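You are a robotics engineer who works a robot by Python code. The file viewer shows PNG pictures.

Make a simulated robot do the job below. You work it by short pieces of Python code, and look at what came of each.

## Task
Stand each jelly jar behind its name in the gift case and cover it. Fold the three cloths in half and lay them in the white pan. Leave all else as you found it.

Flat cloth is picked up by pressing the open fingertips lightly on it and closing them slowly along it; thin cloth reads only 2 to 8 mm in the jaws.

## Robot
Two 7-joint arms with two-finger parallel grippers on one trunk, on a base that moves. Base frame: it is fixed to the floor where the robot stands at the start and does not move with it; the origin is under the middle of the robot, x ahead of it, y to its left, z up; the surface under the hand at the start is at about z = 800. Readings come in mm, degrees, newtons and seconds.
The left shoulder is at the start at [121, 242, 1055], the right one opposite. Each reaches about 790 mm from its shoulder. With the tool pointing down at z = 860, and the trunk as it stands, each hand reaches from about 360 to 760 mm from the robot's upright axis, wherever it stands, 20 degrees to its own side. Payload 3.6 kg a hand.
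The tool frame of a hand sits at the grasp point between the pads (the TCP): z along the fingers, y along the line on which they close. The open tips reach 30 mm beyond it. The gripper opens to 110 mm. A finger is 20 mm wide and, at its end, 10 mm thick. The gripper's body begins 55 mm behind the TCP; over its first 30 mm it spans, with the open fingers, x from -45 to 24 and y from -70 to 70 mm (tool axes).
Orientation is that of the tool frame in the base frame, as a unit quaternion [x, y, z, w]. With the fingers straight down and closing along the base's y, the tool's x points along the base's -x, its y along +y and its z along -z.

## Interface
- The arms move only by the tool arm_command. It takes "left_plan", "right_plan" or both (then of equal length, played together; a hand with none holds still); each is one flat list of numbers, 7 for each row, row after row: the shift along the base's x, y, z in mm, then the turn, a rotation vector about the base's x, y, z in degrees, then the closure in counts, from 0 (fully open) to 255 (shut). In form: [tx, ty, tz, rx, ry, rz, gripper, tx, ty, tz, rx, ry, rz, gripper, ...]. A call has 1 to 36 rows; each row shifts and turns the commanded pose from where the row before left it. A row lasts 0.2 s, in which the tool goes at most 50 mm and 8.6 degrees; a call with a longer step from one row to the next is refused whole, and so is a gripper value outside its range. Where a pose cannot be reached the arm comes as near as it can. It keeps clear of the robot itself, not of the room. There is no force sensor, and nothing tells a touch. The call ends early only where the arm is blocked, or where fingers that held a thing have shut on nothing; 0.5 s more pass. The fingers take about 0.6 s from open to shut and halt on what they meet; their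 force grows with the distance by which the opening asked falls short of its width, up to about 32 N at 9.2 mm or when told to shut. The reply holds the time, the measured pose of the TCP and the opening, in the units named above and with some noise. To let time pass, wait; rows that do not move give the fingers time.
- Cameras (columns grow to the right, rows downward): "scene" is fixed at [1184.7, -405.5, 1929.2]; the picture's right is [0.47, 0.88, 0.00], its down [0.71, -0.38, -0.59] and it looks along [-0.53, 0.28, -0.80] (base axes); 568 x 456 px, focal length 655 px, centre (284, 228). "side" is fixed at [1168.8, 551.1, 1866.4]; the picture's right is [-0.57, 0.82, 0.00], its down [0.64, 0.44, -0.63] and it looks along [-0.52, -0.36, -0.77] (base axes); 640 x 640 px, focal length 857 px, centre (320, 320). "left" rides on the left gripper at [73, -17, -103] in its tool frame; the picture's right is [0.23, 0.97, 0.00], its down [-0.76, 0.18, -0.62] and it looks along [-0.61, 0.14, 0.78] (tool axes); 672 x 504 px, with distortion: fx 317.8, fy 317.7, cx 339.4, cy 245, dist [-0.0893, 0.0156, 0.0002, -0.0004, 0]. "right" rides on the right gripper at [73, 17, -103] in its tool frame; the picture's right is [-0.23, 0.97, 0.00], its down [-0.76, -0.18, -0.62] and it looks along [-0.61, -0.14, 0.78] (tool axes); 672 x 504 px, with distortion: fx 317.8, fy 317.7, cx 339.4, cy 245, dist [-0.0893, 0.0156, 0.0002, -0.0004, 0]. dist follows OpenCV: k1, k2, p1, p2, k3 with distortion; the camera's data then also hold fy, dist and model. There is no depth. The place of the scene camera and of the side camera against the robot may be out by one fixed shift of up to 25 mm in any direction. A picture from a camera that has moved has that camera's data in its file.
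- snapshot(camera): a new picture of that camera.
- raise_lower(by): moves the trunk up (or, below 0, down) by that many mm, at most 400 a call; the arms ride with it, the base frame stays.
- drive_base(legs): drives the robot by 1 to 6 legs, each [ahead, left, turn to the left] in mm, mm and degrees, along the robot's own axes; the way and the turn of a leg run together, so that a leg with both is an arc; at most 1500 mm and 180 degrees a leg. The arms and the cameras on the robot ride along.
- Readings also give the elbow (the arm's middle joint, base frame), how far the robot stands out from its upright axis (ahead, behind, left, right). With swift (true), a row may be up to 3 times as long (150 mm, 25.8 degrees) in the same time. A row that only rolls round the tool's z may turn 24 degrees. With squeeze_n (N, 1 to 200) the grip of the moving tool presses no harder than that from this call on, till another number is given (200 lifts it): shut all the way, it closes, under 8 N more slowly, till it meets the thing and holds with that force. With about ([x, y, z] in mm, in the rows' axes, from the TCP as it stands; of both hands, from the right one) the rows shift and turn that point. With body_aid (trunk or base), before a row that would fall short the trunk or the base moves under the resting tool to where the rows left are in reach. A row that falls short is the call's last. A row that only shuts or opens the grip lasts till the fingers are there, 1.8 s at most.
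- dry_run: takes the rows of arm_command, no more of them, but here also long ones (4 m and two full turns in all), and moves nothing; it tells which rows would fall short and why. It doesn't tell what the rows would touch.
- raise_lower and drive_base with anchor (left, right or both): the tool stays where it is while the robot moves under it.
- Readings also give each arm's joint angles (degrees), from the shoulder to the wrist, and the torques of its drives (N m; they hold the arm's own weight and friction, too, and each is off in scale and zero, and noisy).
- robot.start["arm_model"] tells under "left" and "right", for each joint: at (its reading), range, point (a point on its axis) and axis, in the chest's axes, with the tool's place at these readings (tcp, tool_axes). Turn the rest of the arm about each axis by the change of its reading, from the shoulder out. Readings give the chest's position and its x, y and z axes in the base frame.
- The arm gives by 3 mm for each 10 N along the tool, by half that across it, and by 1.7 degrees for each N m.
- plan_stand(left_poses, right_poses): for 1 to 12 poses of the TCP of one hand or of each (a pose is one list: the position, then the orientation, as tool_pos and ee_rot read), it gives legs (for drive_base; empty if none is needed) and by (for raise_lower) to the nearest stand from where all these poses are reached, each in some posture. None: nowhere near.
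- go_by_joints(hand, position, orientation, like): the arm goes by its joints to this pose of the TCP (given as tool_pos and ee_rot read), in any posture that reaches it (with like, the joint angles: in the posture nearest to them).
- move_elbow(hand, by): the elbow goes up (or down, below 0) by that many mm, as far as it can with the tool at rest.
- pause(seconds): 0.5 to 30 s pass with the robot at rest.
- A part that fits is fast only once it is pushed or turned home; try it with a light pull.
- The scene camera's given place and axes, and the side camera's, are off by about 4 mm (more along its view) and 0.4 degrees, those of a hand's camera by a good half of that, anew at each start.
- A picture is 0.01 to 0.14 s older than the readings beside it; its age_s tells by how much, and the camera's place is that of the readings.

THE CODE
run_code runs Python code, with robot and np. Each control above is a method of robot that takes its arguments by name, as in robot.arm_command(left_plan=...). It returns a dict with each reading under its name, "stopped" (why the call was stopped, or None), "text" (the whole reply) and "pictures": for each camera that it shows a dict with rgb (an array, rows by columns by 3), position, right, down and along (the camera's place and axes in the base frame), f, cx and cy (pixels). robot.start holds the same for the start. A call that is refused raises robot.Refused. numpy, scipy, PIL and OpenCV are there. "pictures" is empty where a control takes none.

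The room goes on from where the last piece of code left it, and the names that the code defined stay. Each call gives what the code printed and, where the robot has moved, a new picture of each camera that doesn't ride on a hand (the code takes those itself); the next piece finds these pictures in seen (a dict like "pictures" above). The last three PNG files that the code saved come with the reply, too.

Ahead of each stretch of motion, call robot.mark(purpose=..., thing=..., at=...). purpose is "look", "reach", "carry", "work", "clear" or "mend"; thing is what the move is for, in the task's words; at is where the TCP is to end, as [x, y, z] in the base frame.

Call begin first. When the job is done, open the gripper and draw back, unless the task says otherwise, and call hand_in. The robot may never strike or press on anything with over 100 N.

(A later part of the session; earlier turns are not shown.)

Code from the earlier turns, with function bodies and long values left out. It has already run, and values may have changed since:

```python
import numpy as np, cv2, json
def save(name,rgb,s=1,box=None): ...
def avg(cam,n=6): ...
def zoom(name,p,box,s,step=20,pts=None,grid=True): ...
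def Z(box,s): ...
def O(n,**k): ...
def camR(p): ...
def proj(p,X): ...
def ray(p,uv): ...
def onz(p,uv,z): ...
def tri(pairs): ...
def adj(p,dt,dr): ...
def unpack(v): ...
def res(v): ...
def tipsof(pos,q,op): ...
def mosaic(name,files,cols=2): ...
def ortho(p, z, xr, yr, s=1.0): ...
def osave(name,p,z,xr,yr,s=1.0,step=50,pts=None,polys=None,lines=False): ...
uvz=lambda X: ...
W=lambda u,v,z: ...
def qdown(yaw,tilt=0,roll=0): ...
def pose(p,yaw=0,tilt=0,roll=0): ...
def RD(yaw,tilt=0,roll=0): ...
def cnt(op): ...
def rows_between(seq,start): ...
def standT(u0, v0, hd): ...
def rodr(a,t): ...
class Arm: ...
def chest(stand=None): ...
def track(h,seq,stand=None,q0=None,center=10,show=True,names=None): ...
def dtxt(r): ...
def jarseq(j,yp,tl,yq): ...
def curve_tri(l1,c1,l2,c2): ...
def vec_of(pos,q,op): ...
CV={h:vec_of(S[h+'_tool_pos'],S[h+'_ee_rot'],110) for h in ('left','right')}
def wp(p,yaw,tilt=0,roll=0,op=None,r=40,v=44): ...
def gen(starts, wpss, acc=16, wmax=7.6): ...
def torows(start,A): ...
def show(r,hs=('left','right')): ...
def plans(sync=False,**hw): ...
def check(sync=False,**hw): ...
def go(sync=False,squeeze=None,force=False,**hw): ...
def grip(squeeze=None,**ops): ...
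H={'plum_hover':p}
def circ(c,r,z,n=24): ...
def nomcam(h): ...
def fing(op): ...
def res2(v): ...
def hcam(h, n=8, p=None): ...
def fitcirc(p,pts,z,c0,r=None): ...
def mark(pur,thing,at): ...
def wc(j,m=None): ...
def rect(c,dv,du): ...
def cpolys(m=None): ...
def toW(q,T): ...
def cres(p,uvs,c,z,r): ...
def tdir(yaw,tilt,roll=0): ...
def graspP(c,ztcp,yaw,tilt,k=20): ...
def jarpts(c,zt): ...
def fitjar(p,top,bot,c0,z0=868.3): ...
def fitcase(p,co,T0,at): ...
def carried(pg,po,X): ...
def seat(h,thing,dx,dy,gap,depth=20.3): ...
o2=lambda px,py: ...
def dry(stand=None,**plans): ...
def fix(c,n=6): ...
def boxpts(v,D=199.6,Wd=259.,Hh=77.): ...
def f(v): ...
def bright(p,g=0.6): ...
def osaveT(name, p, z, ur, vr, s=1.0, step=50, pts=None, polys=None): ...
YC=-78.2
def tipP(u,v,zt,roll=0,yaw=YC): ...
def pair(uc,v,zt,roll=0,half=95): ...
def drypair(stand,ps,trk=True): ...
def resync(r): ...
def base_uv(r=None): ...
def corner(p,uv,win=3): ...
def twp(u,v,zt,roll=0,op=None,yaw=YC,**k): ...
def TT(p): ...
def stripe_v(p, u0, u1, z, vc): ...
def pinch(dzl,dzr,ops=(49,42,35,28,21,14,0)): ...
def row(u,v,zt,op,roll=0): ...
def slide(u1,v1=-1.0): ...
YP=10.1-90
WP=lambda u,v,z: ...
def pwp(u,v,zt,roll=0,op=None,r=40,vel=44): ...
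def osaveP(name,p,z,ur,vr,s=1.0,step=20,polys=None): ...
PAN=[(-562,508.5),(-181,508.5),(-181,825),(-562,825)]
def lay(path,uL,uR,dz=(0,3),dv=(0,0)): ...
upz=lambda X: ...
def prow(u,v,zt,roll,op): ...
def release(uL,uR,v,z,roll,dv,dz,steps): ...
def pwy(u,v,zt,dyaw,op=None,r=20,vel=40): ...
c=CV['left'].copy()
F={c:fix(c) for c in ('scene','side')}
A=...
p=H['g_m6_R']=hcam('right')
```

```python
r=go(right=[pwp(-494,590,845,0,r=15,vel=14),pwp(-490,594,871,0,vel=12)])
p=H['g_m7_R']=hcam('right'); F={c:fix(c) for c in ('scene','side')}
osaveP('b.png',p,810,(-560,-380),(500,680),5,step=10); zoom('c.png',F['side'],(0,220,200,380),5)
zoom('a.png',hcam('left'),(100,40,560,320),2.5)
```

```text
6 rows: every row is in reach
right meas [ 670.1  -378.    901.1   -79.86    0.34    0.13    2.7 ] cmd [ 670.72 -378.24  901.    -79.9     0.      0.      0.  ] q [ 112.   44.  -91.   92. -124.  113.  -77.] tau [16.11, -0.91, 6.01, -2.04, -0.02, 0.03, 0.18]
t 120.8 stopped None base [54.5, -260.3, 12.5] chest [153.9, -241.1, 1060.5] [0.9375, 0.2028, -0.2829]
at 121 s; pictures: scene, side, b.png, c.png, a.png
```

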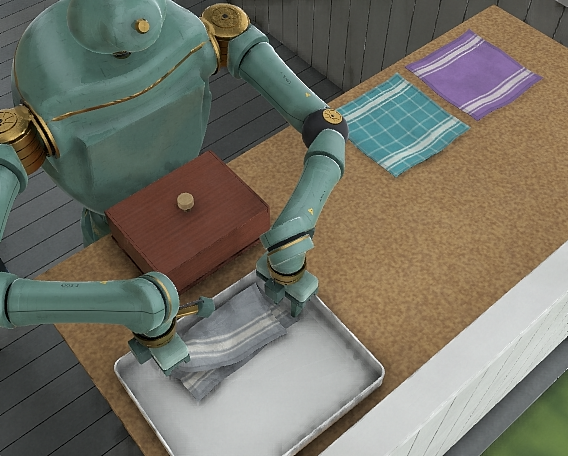

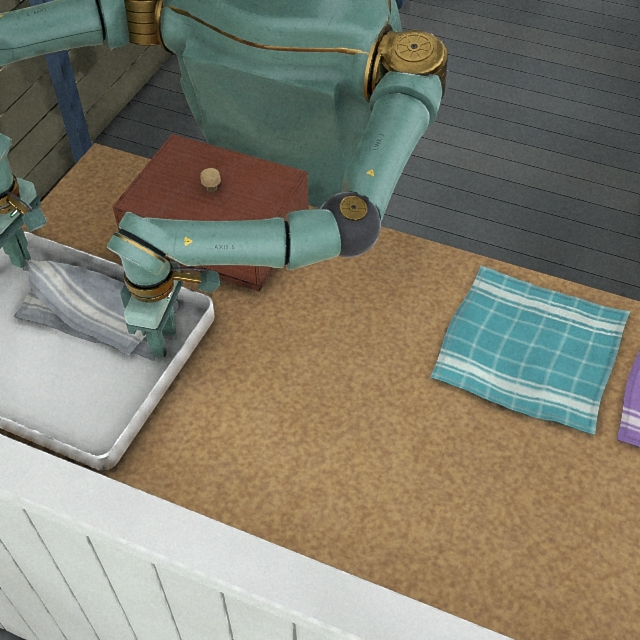

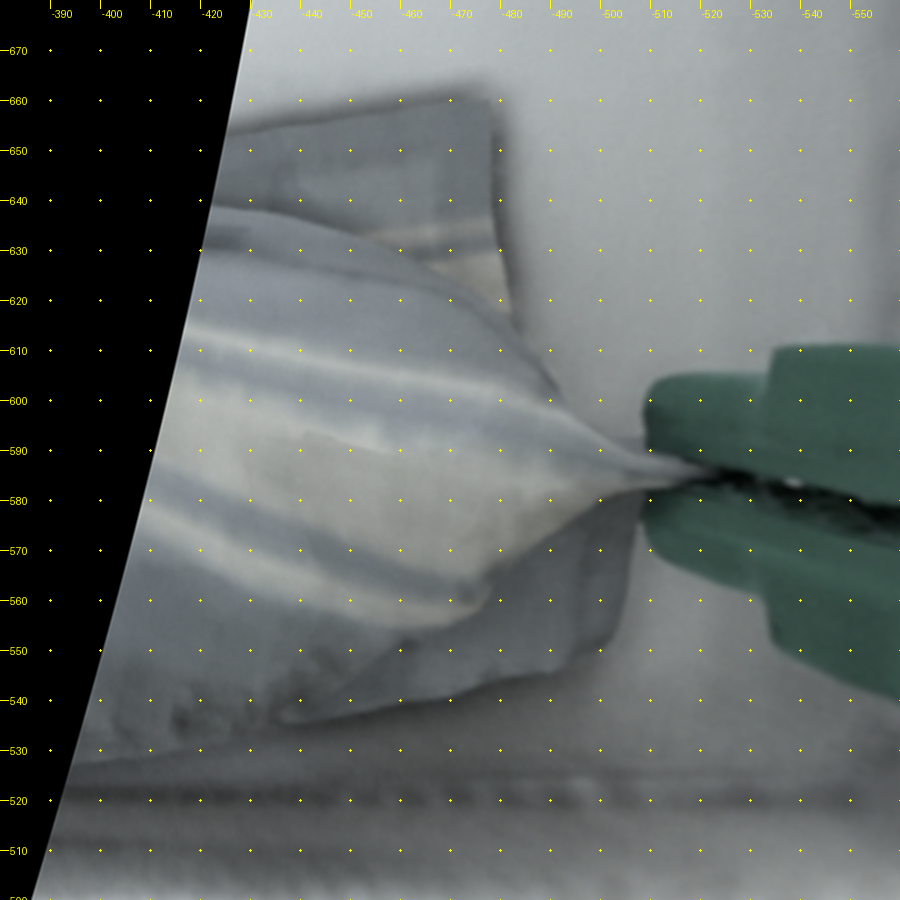

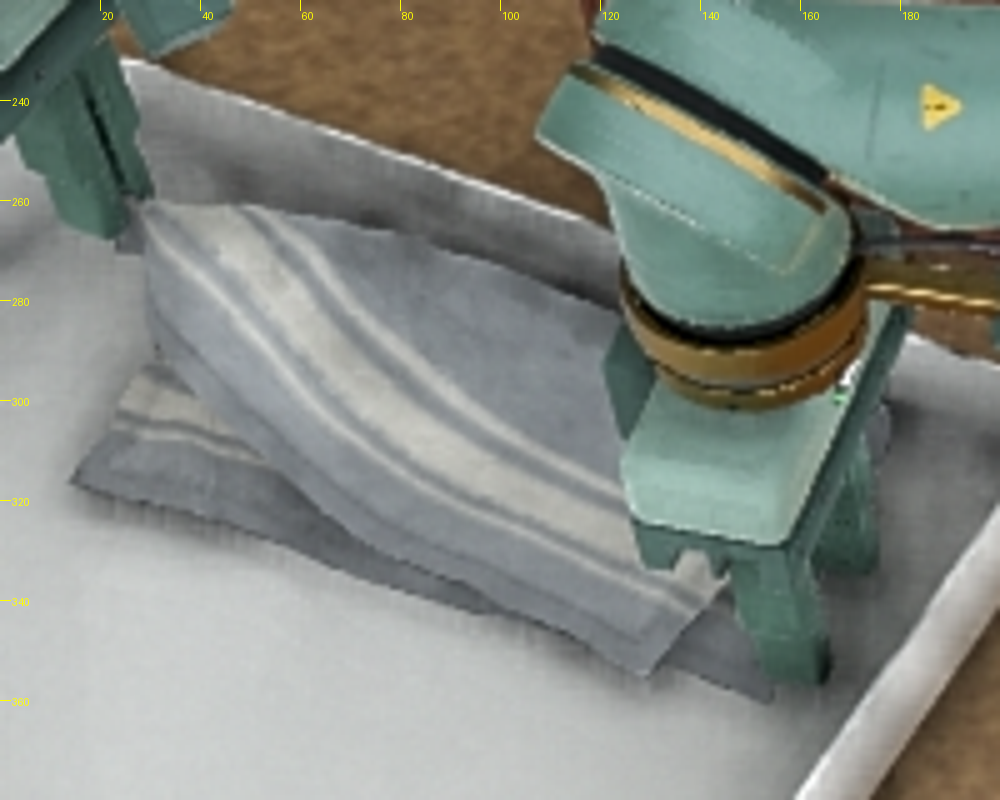

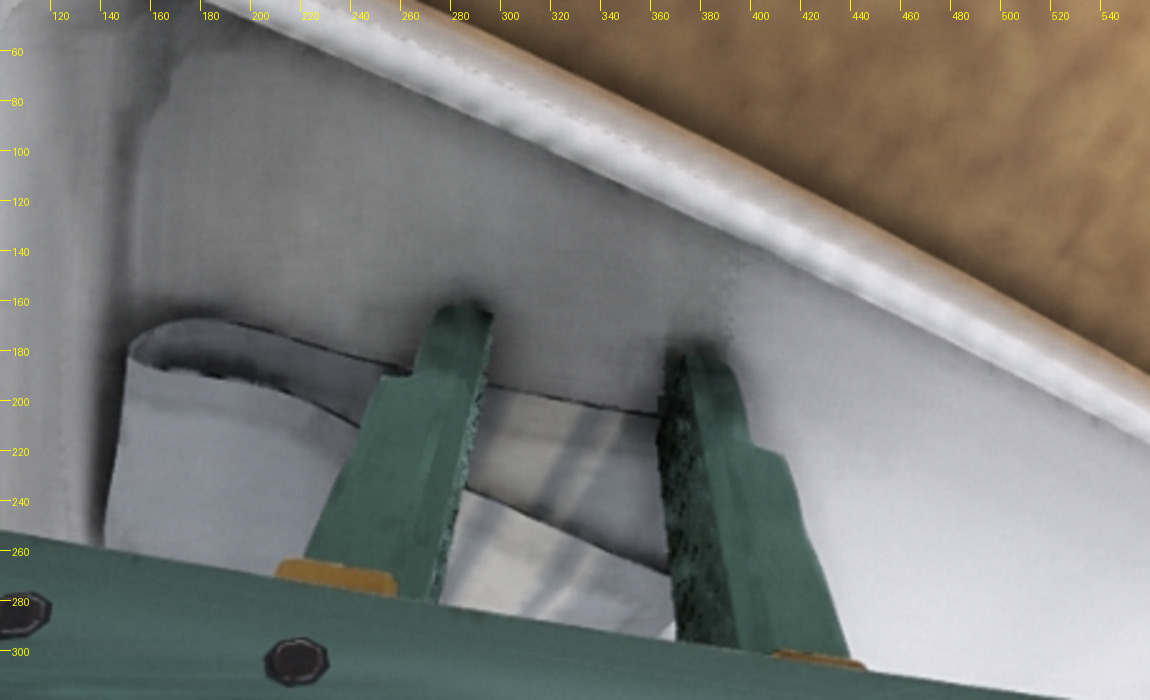

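```python
r=go(right=[pwp(-482,608,848,0,r=15,vel=12),pwp(-481,620,824,0,r=5,vel=10),pwp(-482,622,817,0,vel=6)])
p=H['g_m8_R']=hcam('right'); F={c:fix(c) for c in ('scene','side')}
osaveP('t1.png',F['side'],809,(-590,-160),(490,720),1.7,polys=[PAN]); osaveP('t2.png',F['scene'],809,(-590,-160),(490,720),1.7,polys=[PAN])
osaveP('t3.png',hcam('left'),808,(-400,-190),(490,700),2.5); osaveP('t4.png',p,812,(-570,-360),(490,700),2.5)
mosaic('a.png',['t1.png','t2.png','t3.png','t4.png'])
zoom('c.png',F['side'],(0,220,200,380),5); zoom('b.png',p,(130,0,560,300),2.5)
```

```text
7 rows: every row is in reach
right meas [ 696.3  -365.7   847.2   -79.86    0.34    0.13    2.7 ] cmd [ 696.89 -365.45  847.    -79.9     0.      0.      0.  ] q [ 105.   39.  -92.   84. -124.  106.  -77.] tau [15.77, 1.0, 6.06, -1.02, -0.1, -0.14, 0.3]
t 122.6 stopped None base [54.5, -260.3, 12.5] chest [153.9, -241.1, 1060.5] [0.9375, 0.2028, -0.2829]
at 123 s; pictures: scene, side, a.png, c.png, b.png
```

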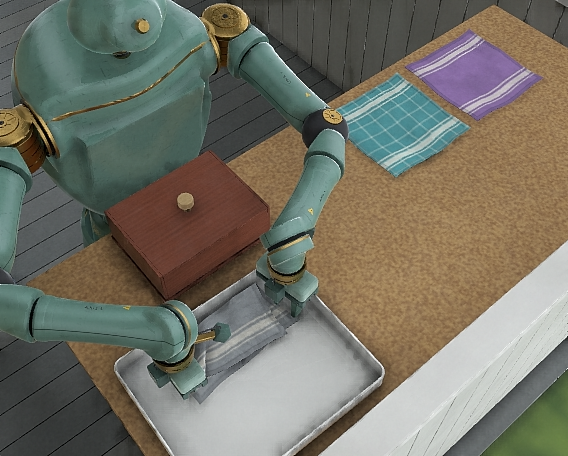

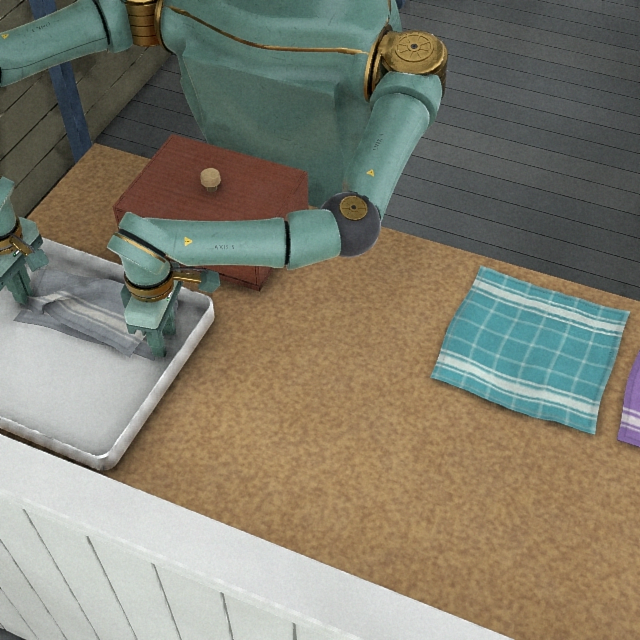

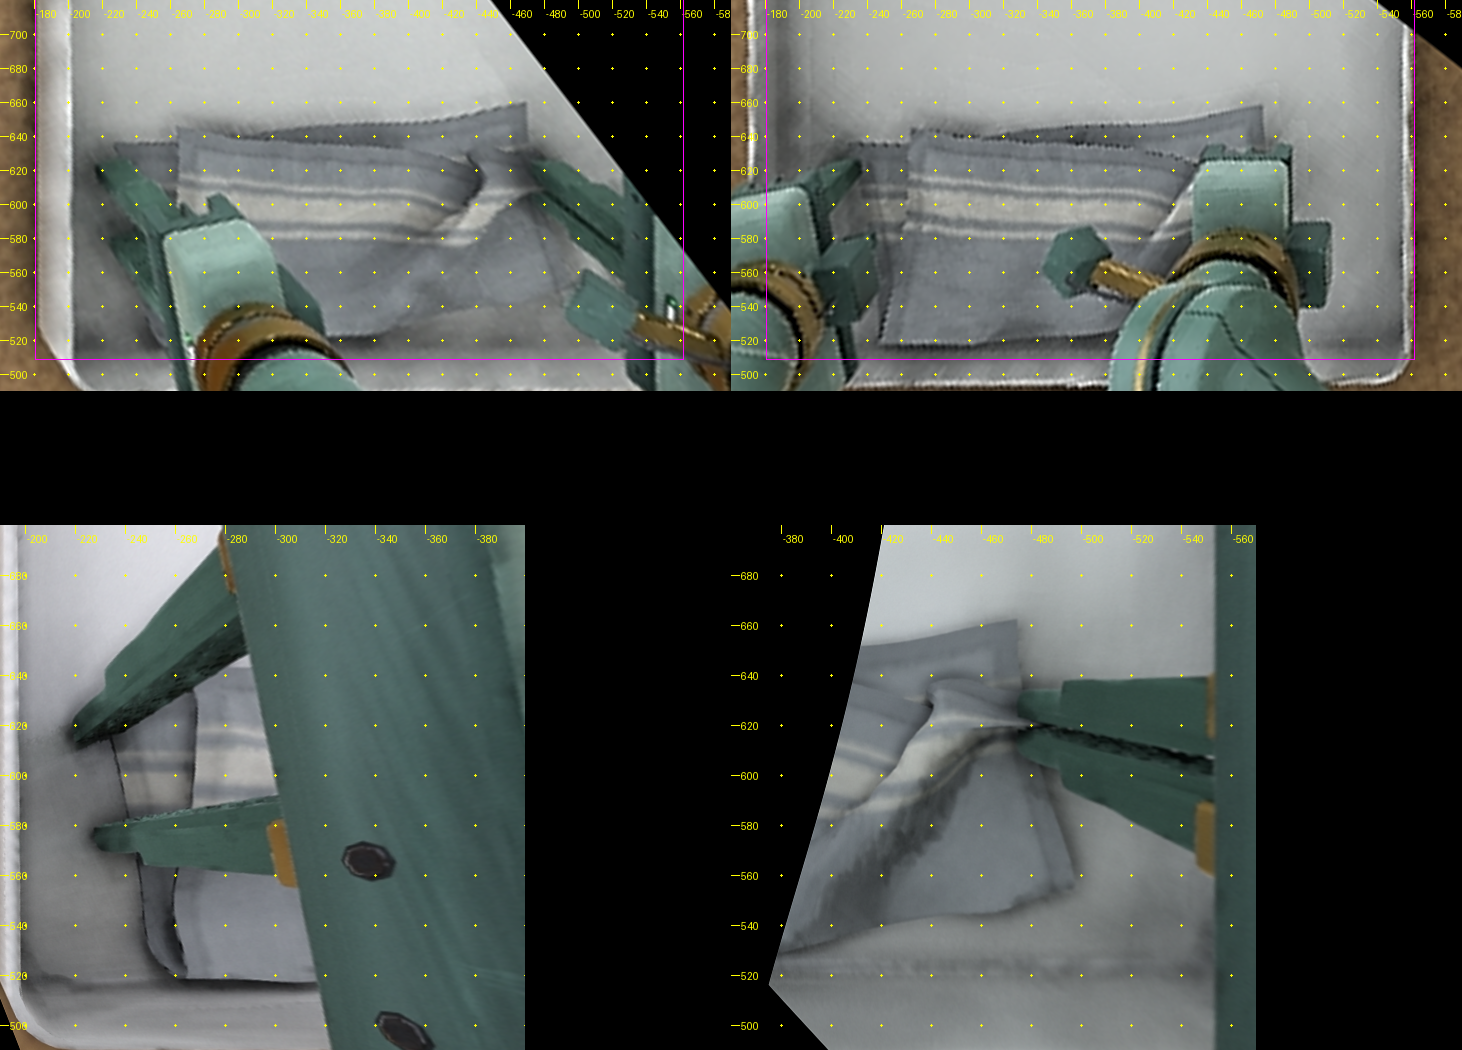

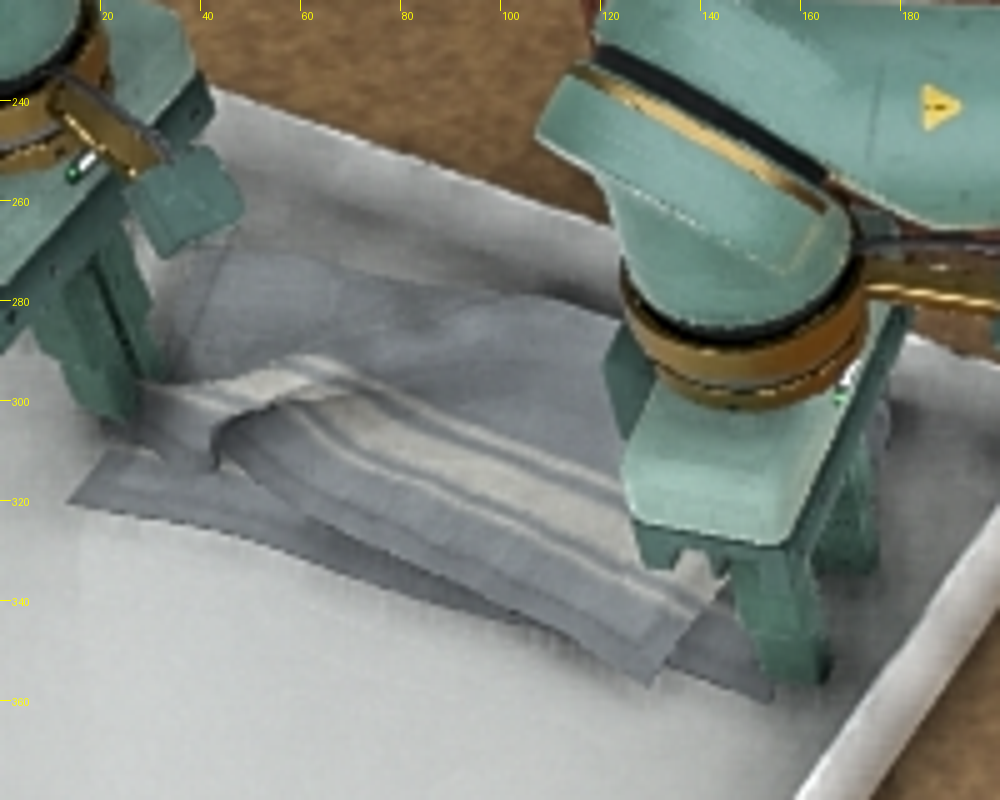

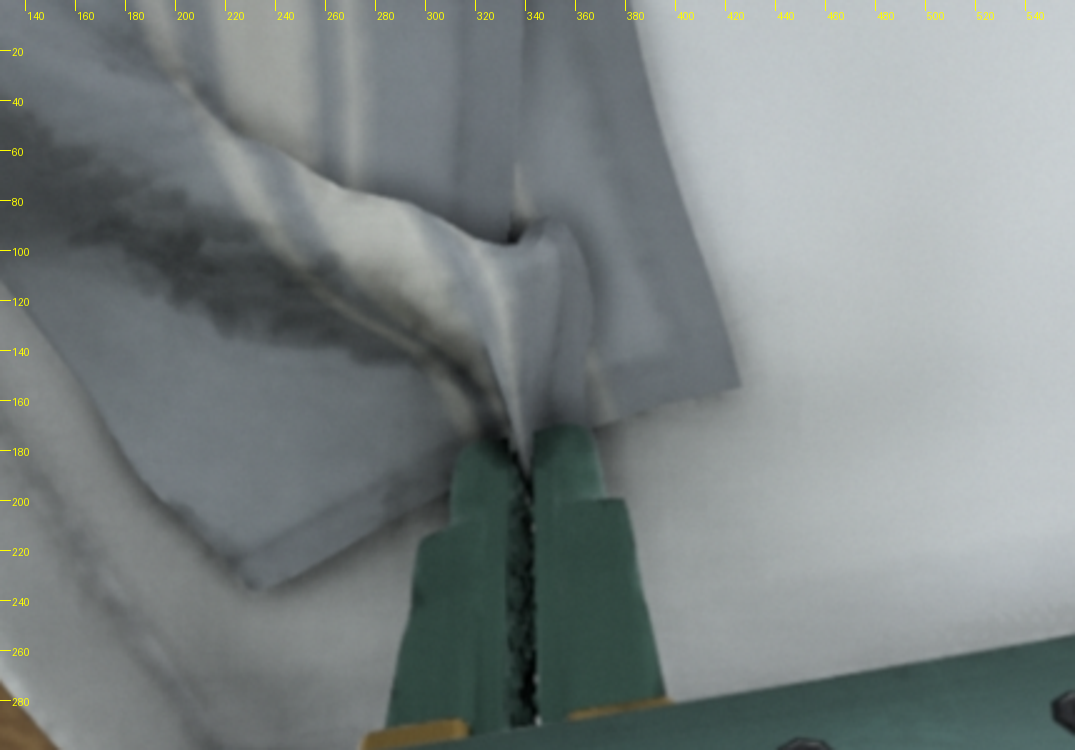

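```python
def prowy(u,v,zt,dyaw,op): return np.array([*WP(u,v,zt+30),YP+dyaw,0,0,op])
mark('mend','grey cloth',WP(-252,603,835))
r=go(left=[pwy(-234.5,599,830,12,r=14,vel=20),pwy(-282,607,830,2,r=14,vel=22),pwy(-282,607,804.5,2,vel=8)],
     right=[pwp(-478,622,813,0,r=3,vel=5),pwp(-478,622,809,0,vel=4)])
zoom('a.png',hcam('left'),(100,40,560,320),2.5)
A=np.array([prowy(-282+30*t,607-3*t,804.5,2+4*t,34) for t in (0.08,0.22,0.4,0.58,0.76,0.92,1)])
r=go(left=A)
p=H['g_m9_R']=hcam('right'); pl=hcam('left'); F={c:fix(c) for c in ('scene','side')}
osaveP('t1.png',F['side'],809,(-590,-160),(490,720),1.7,polys=[PAN]); osaveP('t2.png',F['scene'],809,(-590,-160),(490,720),1.7,polys=[PAN])
osaveP('t3.png',pl,806,(-400,-190),(490,700),2.5); osaveP('t4.png',p,810,(-570,-360),(490,700),2.5)
mosaic('b.png',['t1.png','t2.png','t3.png','t4.png'])
zoom('c.png',F['side'],(0,220,200,380),5)
```

```text
7 rows: every row is in reach
left meas [ 646.5  -171.6   835.4   -77.91    0.02    0.16   33.9 ] cmd [ 647.05 -171.18  834.5   -77.9     0.      0.     34.  ] q [  96.   -3.  -76.   58.  113. -118.    9.] tau [18.26, -2.12, 3.09, 2.41, -0.02, 0.04, -0.26]
right meas [ 695.8  -361.2   841.4   -79.86    0.26    0.22    2.7 ] cmd [ 696.19 -361.51  839.    -79.9     0.      0.      0.  ] q [ 105.   39.  -92.   84. -125.  106.  -76.] tau [13.59, -0.35, 5.31, -1.03, 0.06, -0.01, 0.15]
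t 124.6 stopped None base [54.5, -260.3, 12.5] chest [153.9, -241.1, 1060.6] [0.9375, 0.2028, -0.2827]
7 rows: every row is in reach
left meas [ 638.4  -144.    835.7   -74.31    0.41    0.02   33.9 ] cmd [ 638.83 -142.17  834.5   -73.9     0.      0.     34.  ] q [  95.    3.  -77.   65.  115. -119.   14.] tau [17.97, 0.0, 3.27, 2.46, -0.24, -0.44, -0.26]
t 126.3 stopped None base [54.5, -260.3, 12.5] chest [153.9, -241.0, 1060.5] [0.9375, 0.2028, -0.2829]
at 126 s; pictures: scene, side, a.png, b.png, c.png
```

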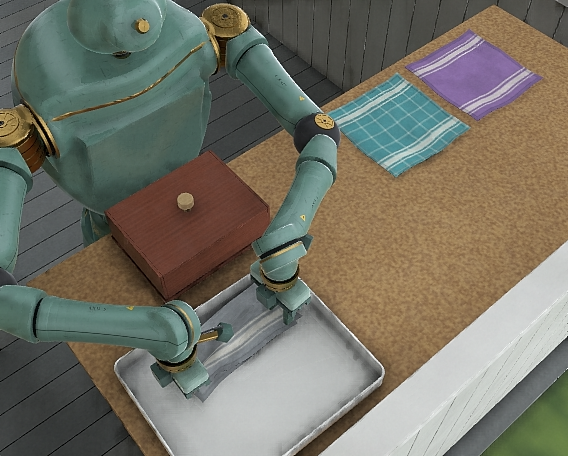

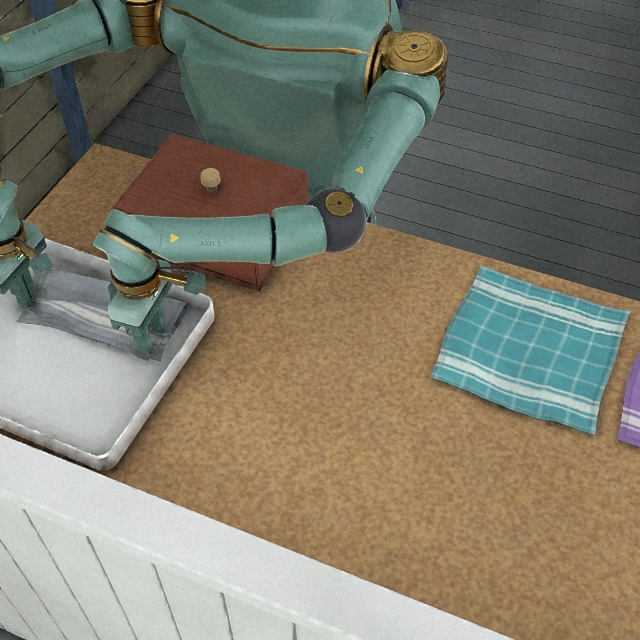

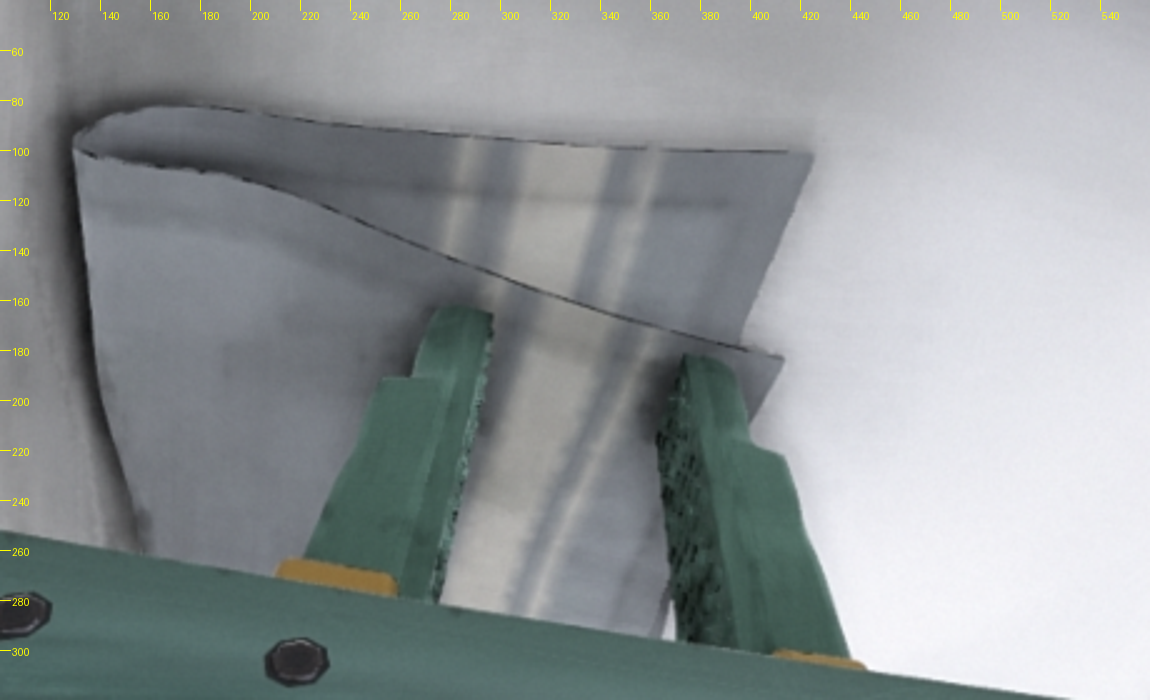

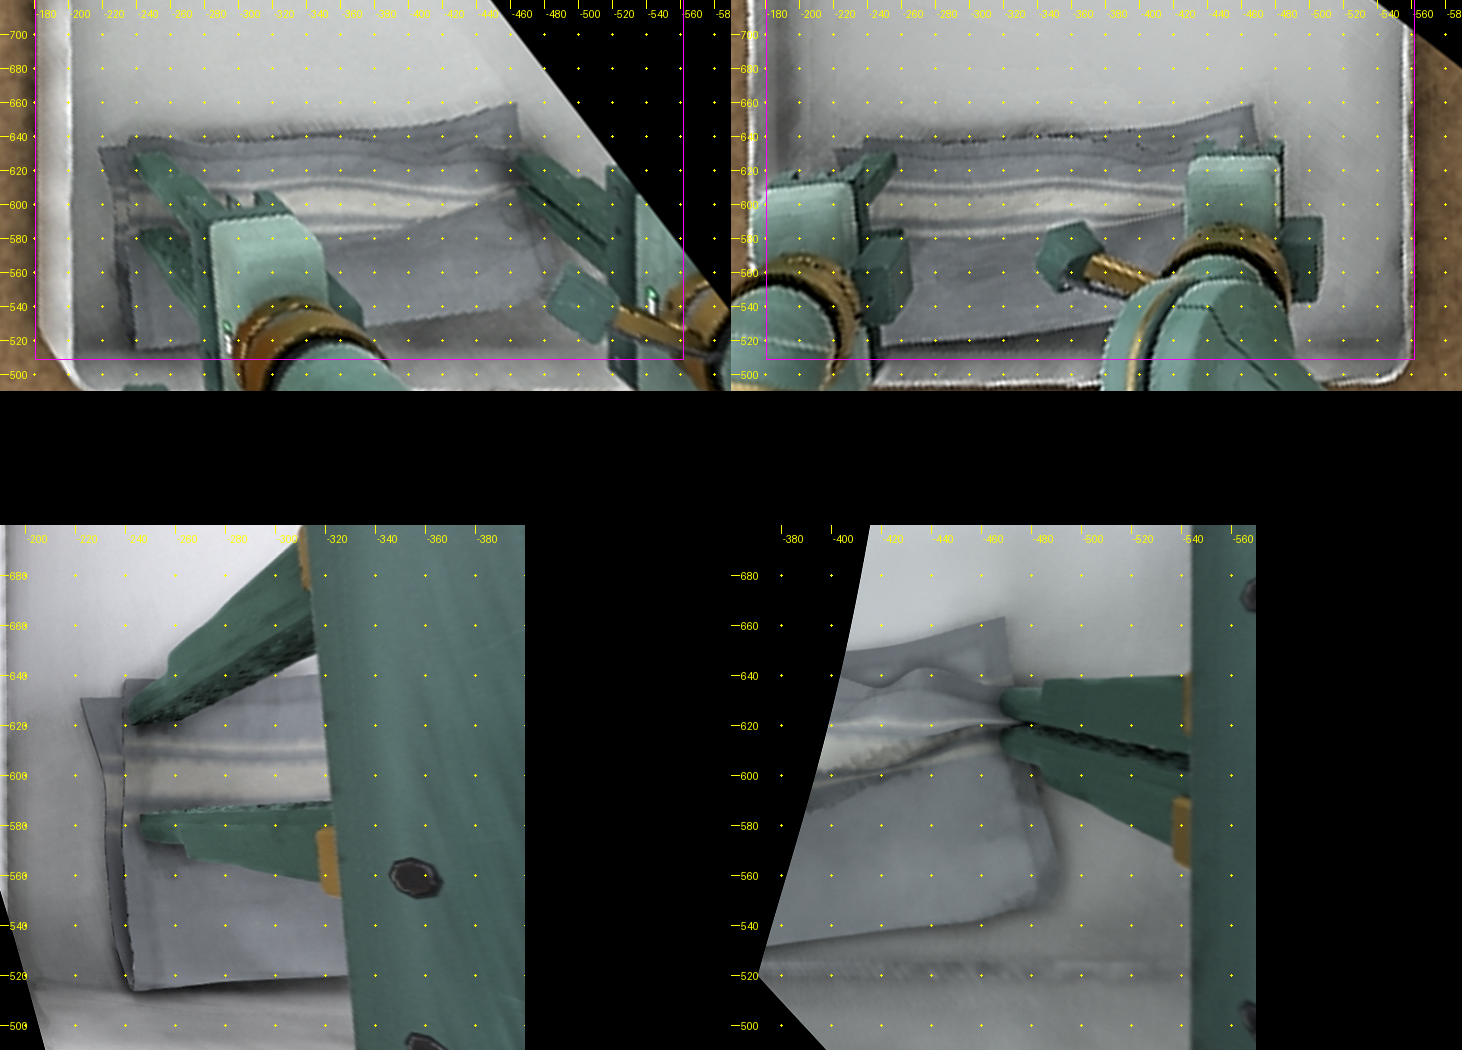

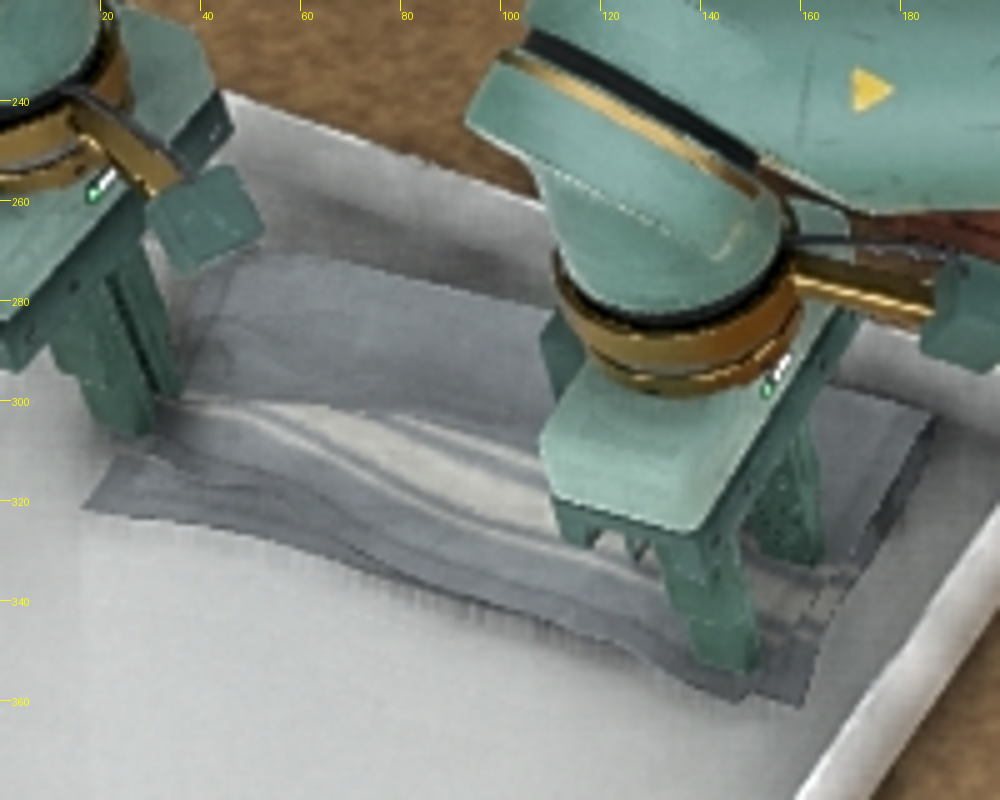

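```python
A=np.array([prow(-478,622+(o-2.7)/2,809.5,0,o) for o in (13,17,21,26,26)])
r=go(right=A)
zoom('c.png',hcam('right'),(130,0,560,300),2.5)
mark('clear','grey cloth',WP(-252,560,980))
cl=CV['left'].copy(); cr=CV['right'].copy()
r=go(left=[wp(cl[:3]+[0,0,30],*cl[3:6],r=15,v=18),wp(cl[:3]+[-15,0,110],YC,0,0,op=60)],right=[wp(cr[:3]+[0,0,30],*cr[3:6],r=15,v=18),wp(cr[:3]+[-30,15,105],YC,0,0,op=60)])
p=hcam('right'); pl=hcam('left'); F={c:fix(c) for c in ('scene','side')}
osaveP('t1.png',F['side'],809,(-590,-160),(490,720),1.7,polys=[PAN]); osaveP('t2.png',F['scene'],809,(-590,-160),(490,720),1.7,polys=[PAN])
osaveP('t3.png',pl,808,(-400,-190),(490,700),2.5); osaveP('t4.png',p,813,(-570,-360),(490,700),2.5)
mosaic('b.png',['t1.png','t2.png','t3.png','t4.png'])
zoom('a.png',F['side'],(0,220,200,380),5)
```

```text
5 rows: every row is in reach
right meas [ 706.9  -359.    841.4   -79.86   -0.23    0.1    26.2 ] cmd [ 707.66 -359.47  839.5   -79.9     0.      0.     26.  ] q [ 105.   37.  -92.   80. -124.  105.  -78.] tau [15.36, 0.41, 5.68, -1.45, -0.35, -0.19, 0.2]
t 127.5 stopped None base [54.5, -260.3, 12.5] chest [154.0, -241.2, 1060.5] [0.9375, 0.2028, -0.2829]
6 rows: every row is in reach
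left meas [ 624.   -142.1   944.4   -77.91    0.18    0.14   59.8 ] cmd [ 623.83 -142.17  944.5   -78.2     0.      0.     60.  ] q [ 108.    5.  -77.   70.  133. -129.   21.] tau [19.89, -0.62, 4.48, 1.16, -0.03, -0.08, -0.2]
right meas [ 678.2  -344.5   944.5   -78.39    0.16   -0.02   59.7 ] cmd [ 677.66 -344.47  944.5   -78.2     0.      0.     60.  ] q [ 117.   38.  -91.   86. -122.  118.  -80.] tau [16.17, -0.91, 6.09, -1.79, 0.03, 0.02, 0.2]
t 129.2 stopped None base [54.5, -260.3, 12.5] chest [154.8, -240.9, 1059.8] [0.9371, 0.2027, -0.2842]
at 129 s; pictures: scene, side, c.png, b.png, a.png
```

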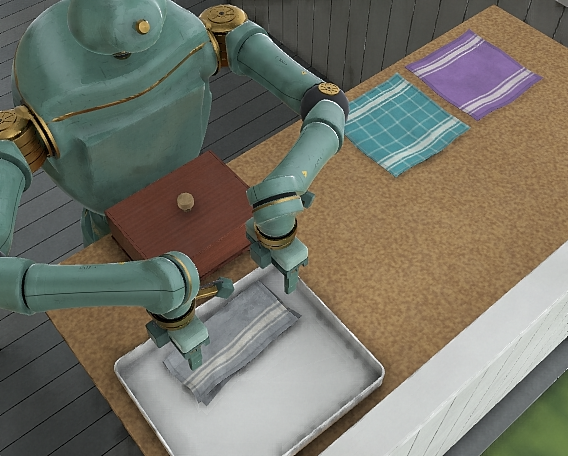

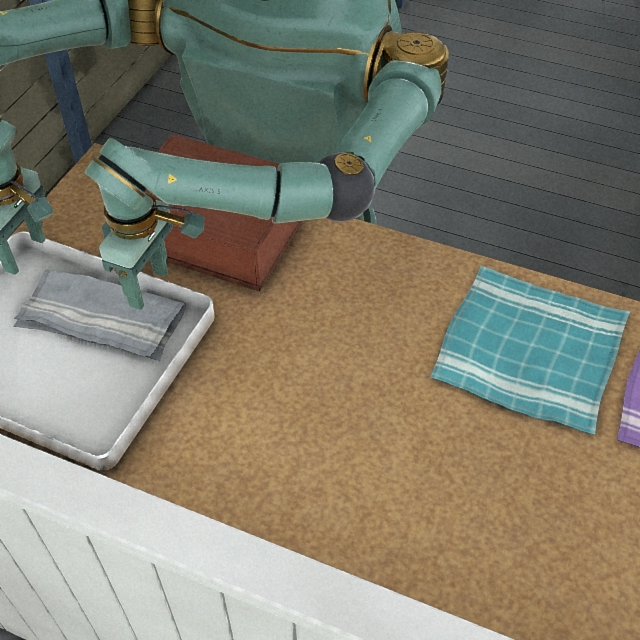

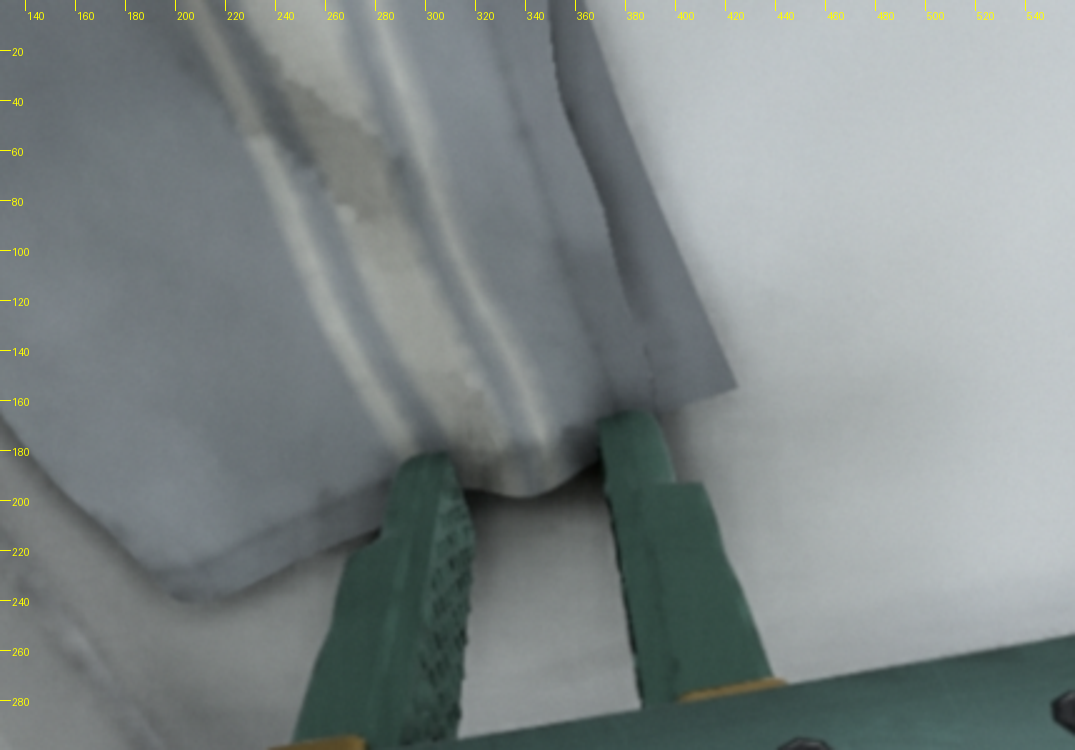

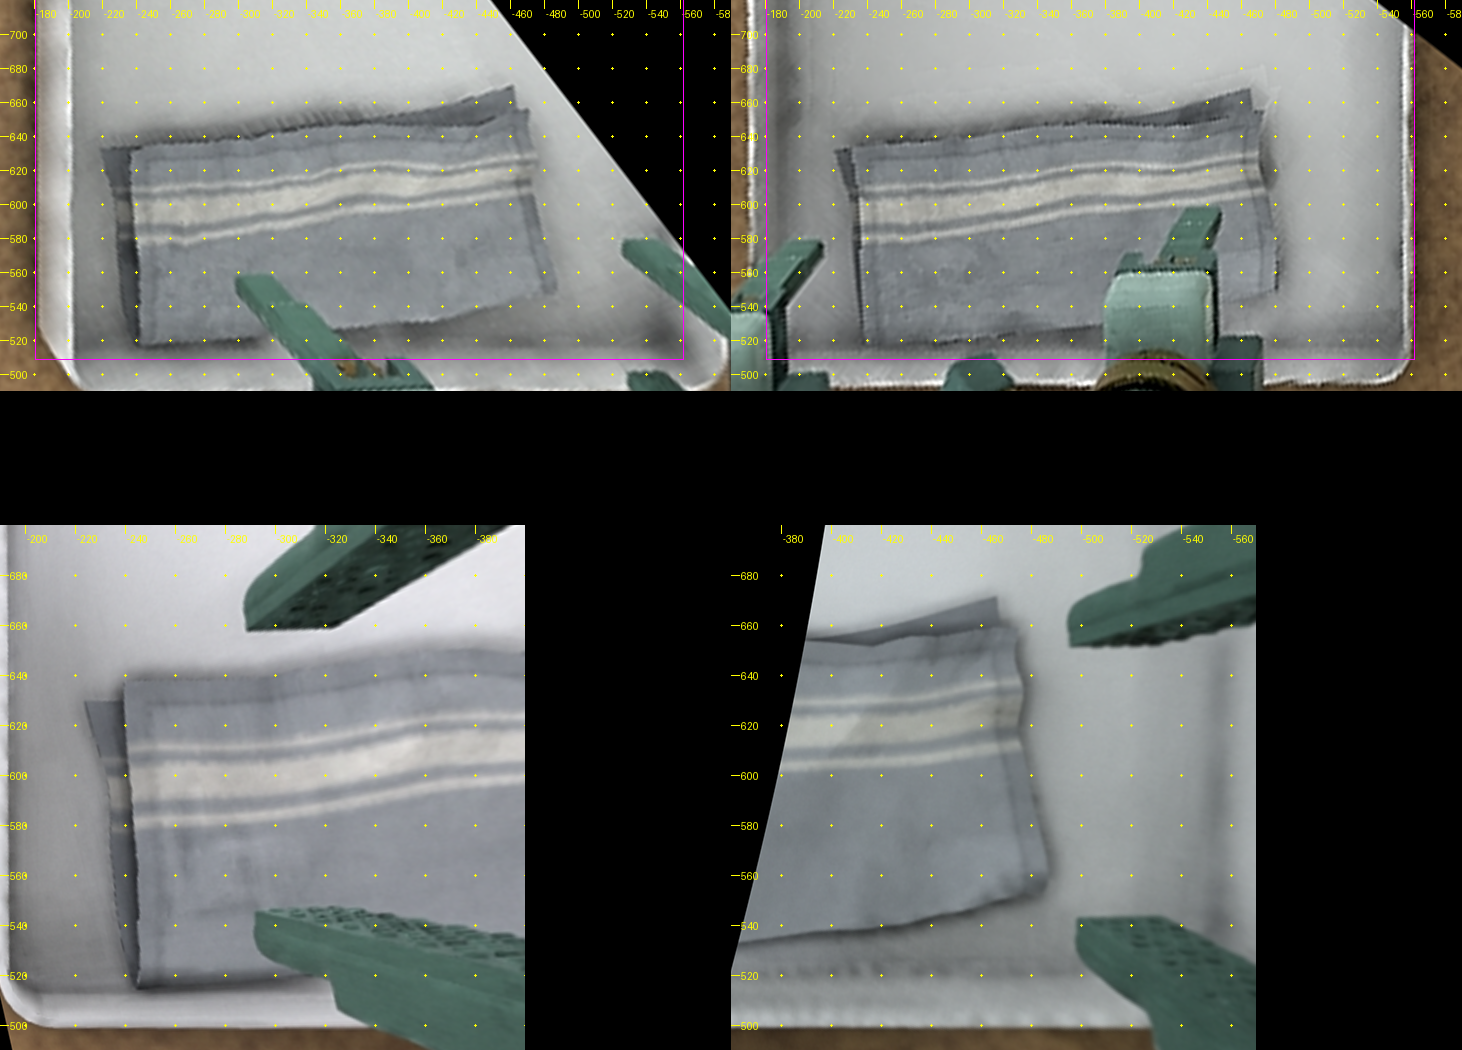

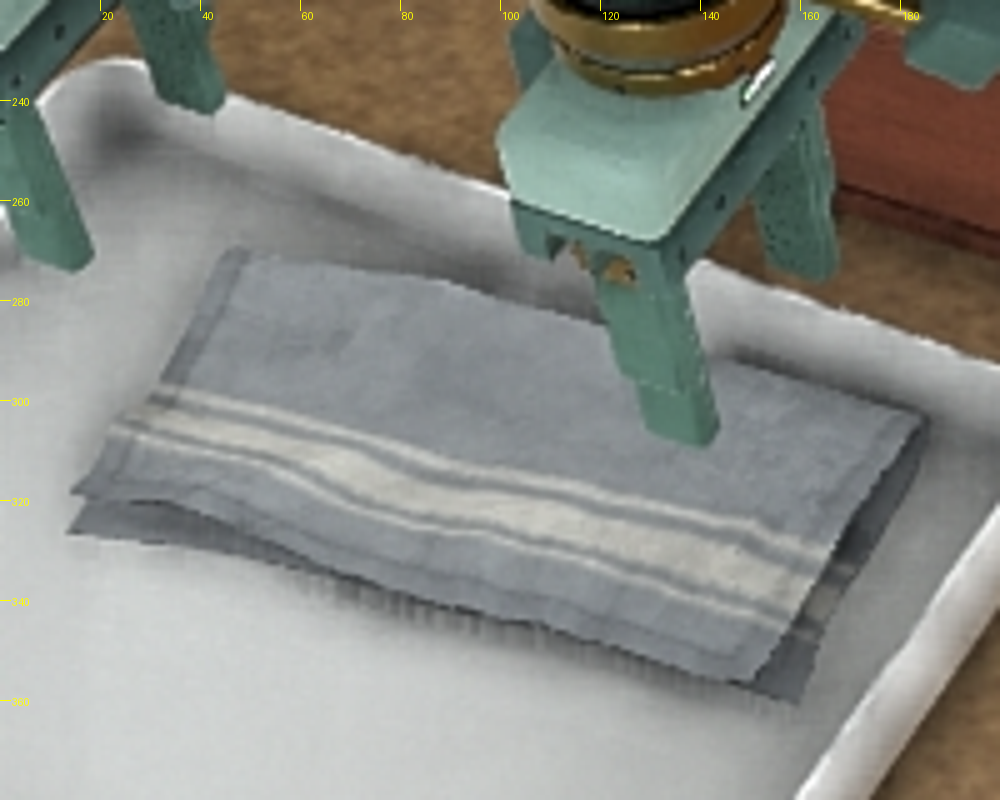

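```python
mark('reach','teal cloth',W(386,374,833))
r=slide(275)
assert not r['stopped']
r=go(sync=True,left=[twp(386,374,890,op=50,r=30),twp(386,374,850,vel=25)],right=[twp(163,374,890,op=50),twp(163,374,850)])
H['t_hi_L']=hcam('left'); H['t_hi_R']=hcam('right'); F={c:fix(c) for c in ('scene','side')}
osaveT('t1.png',H['t_hi_L'],805,(120,480),(200,540),2,step=20)
osaveT('t2.png',H['t_hi_R'],807,(80,440),(200,540),2,step=20)
mosaic('a.png',['t1.png','t2.png'])
```

```text
left meas [514.3  388.4  943.6  -77.82   0.34   0.13  59.8 ] cmd [514.3  388.4  943.6  -77.82   0.34   0.13  60.  ] q [ 108.    5.  -77.   70.  133. -129.   21.] tau [19.88, -0.46, 4.54, 1.54, -0.11, 0.04, -0.24]
right meas [569.3  186.1  944.4  -78.23   0.16  -0.02  59.7 ] cmd [569.3  186.1  944.4  -78.23   0.16  -0.02  60.  ] q [ 117.   38.  -91.   86. -122.  118.  -80.] tau [15.74, -0.28, 6.28, -1.71, 0.01, 0.01, 0.13]
t 132.5 stopped None base [-56.8, 267.6, 12.0] chest [45.4, 288.7, 1059.9] [0.9367, 0.2047, -0.2839]
base uv (np.float64(273.56028897724065), np.float64(-0.8765242088006028), 12.0) took 3.3 [650.0, 290.0, 310.0, 470.0]
10 rows: every row is in reach
left meas [286.4  454.2  880.4  -78.23  -0.02  -0.16  50.9 ] cmd [287.16 454.32 880.   -78.2    0.     0.    50.  ] q [ 103.   35.  -83.  135.  131. -117.   48.] tau [14.45, -0.6, 4.29, 0.78, -0.05, 0.07, -0.22]
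right meas [332.3  235.8  880.3  -78.39  -0.09  -0.07  50.7 ] cmd [332.76 236.04 880.   -78.2    0.     0.    50.  ] q [ 104.   36.  -84.  136. -127.  116.  -29.] tau [11.37, -0.1, 5.3, -1.47, 0.03, -0.1, 0.14]
t 135.0 stopped None base [-56.9, 267.6, 12.0] chest [45.2, 288.6, 1060.3] [0.9369, 0.2047, -0.2834]
at 135 s; pictures: scene, side, a.png
```

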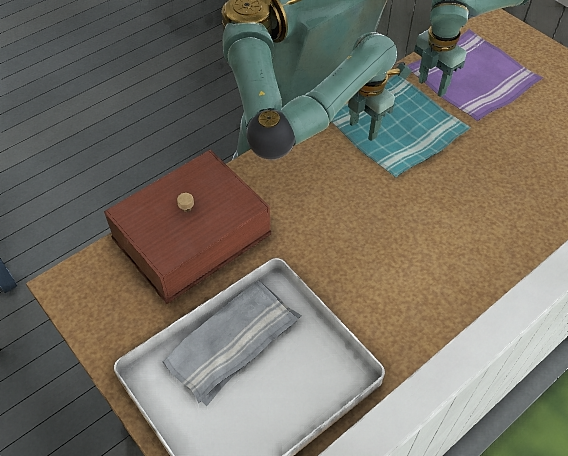

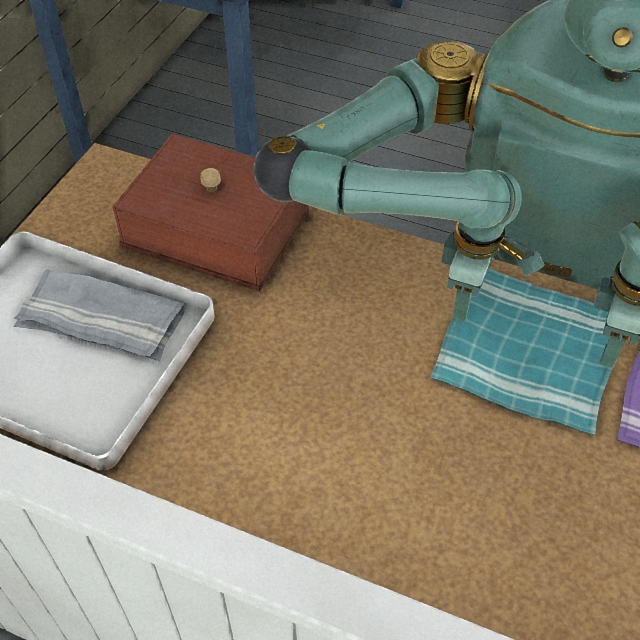

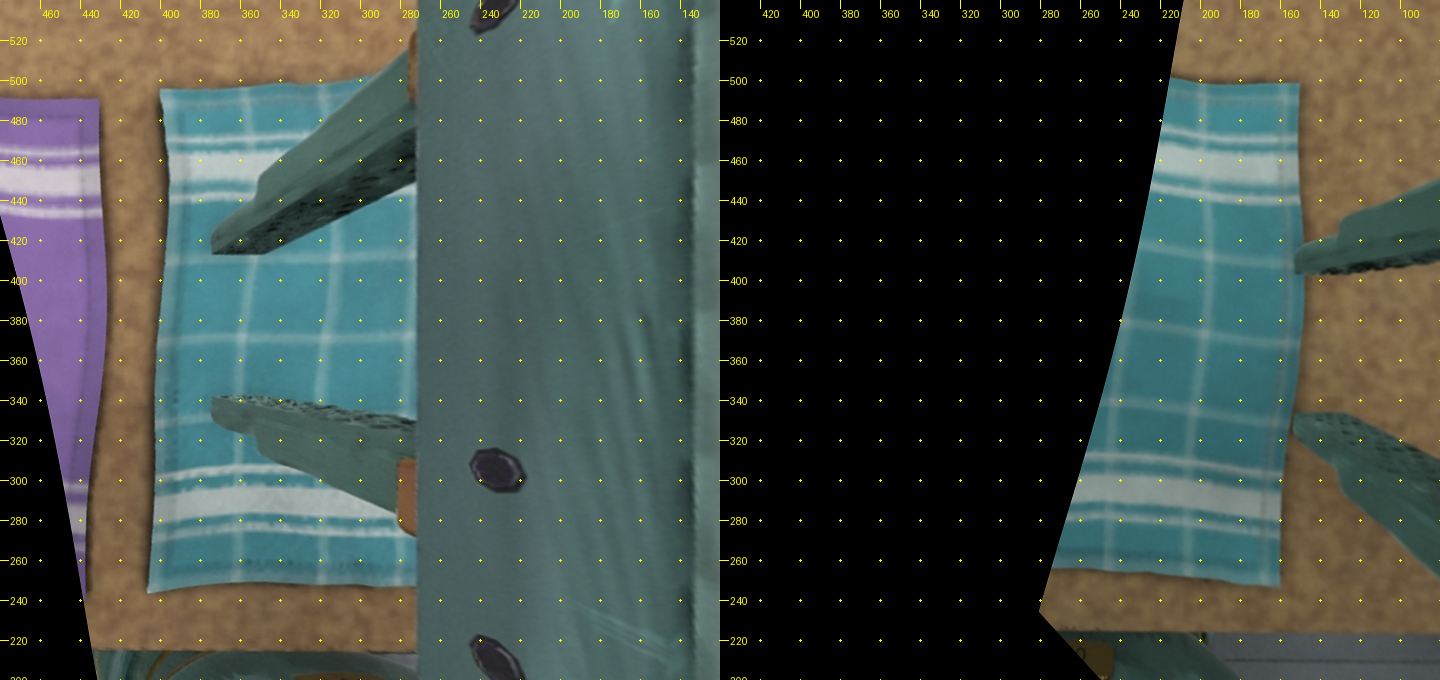

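```python
mark('work','teal cloth',W(387,373,831))
r=go(sync=True,left=[twp(387,373,812,r=5,vel=25),twp(387,373,798.2,vel=6)],right=[twp(164,375.5,814.5),twp(164,375.5,800.7)])
dev=[r[h+'_tool_pos'][2]-CV[h][2] for h in ('left','right')]; print(dev)
H['t_lo_L']=hcam('left'); H['t_lo_R']=hcam('right')
if min(dev)>2.5 and max(dev)<5:
    r=pinch(0,0,ops=(43,36,29,22,15,0))
H['t_p_L']=hcam('left'); H['t_p_R']=hcam('right'); F={c:fix(c) for c in ('scene','side')}
zoom('t1.png',H['t_p_L'],(100,0,580,320),1.5); zoom('t2.png',H['t_p_R'],(100,0,580,320),1.5); mosaic('b.png',['t1.png','t2.png'])
osaveT('t1.png',H['t_p_L'],803,(300,480),(230,510),2.5,step=10)
osaveT('t2.png',H['t_p_R'],805.5,(80,260),(230,510),2.5,step=10)
mosaic('a.png',['t1.png','t2.png'])
zoom('c.png',F['side'],(410,240,640,450),4)
```

```text
5 rows: every row is in reach
left meas [286.   455.2  831.3  -78.07   0.22  -0.27  49.6 ] cmd [285.98 455.1  828.2  -78.2    0.     0.    50.  ] q [  95.   36.  -86.  135.  120. -116.   46.] tau [10.22, 0.75, 1.65, 2.06, 0.44, 0.06, -0.26]
right meas [333.8  237.3  834.   -78.3   -0.22   0.27  48.4 ] cmd [334.03 237.32 830.7  -78.2    0.     0.    50.  ] q [  98.   36.  -88.  135. -135.  113.  -28.] tau [9.12, 0.89, 3.55, -0.96, -0.42, -0.05, 0.23]
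t 137.3 stopped None base [-56.9, 267.7, 12.0] chest [44.6, 288.7, 1060.2] [0.937, 0.2046, -0.2833]
[np.float64(3.099999999999909), np.float64(3.2999999999999545)]
left meas [284.8  454.5  831.5  -78.3    0.22  -0.27   2.5 ] cmd [285.98 455.1  828.2  -78.2    0.     0.     0.  ] q [  95.   36.  -86.  135.  120. -116.   46.] tau [11.35, 0.78, 2.1, 0.97, -0.34, -0.36, -0.24]
right meas [333.4  237.3  834.   -78.07  -0.29   0.36   6.5 ] cmd [334.03 237.32 830.7  -78.2    0.     0.     0.  ] q [  98.   36.  -88.  135. -135.  113.  -28.] tau [9.46, 1.1, 3.37, -0.8, -0.18, 0.16, 0.16]
t 144.5 stopped None base [-56.9, 267.6, 12.0] chest [44.3, 288.6, 1060.2] [0.937, 0.2047, -0.283]
at 145 s; pictures: scene, side, b.png, a.png, c.png
```

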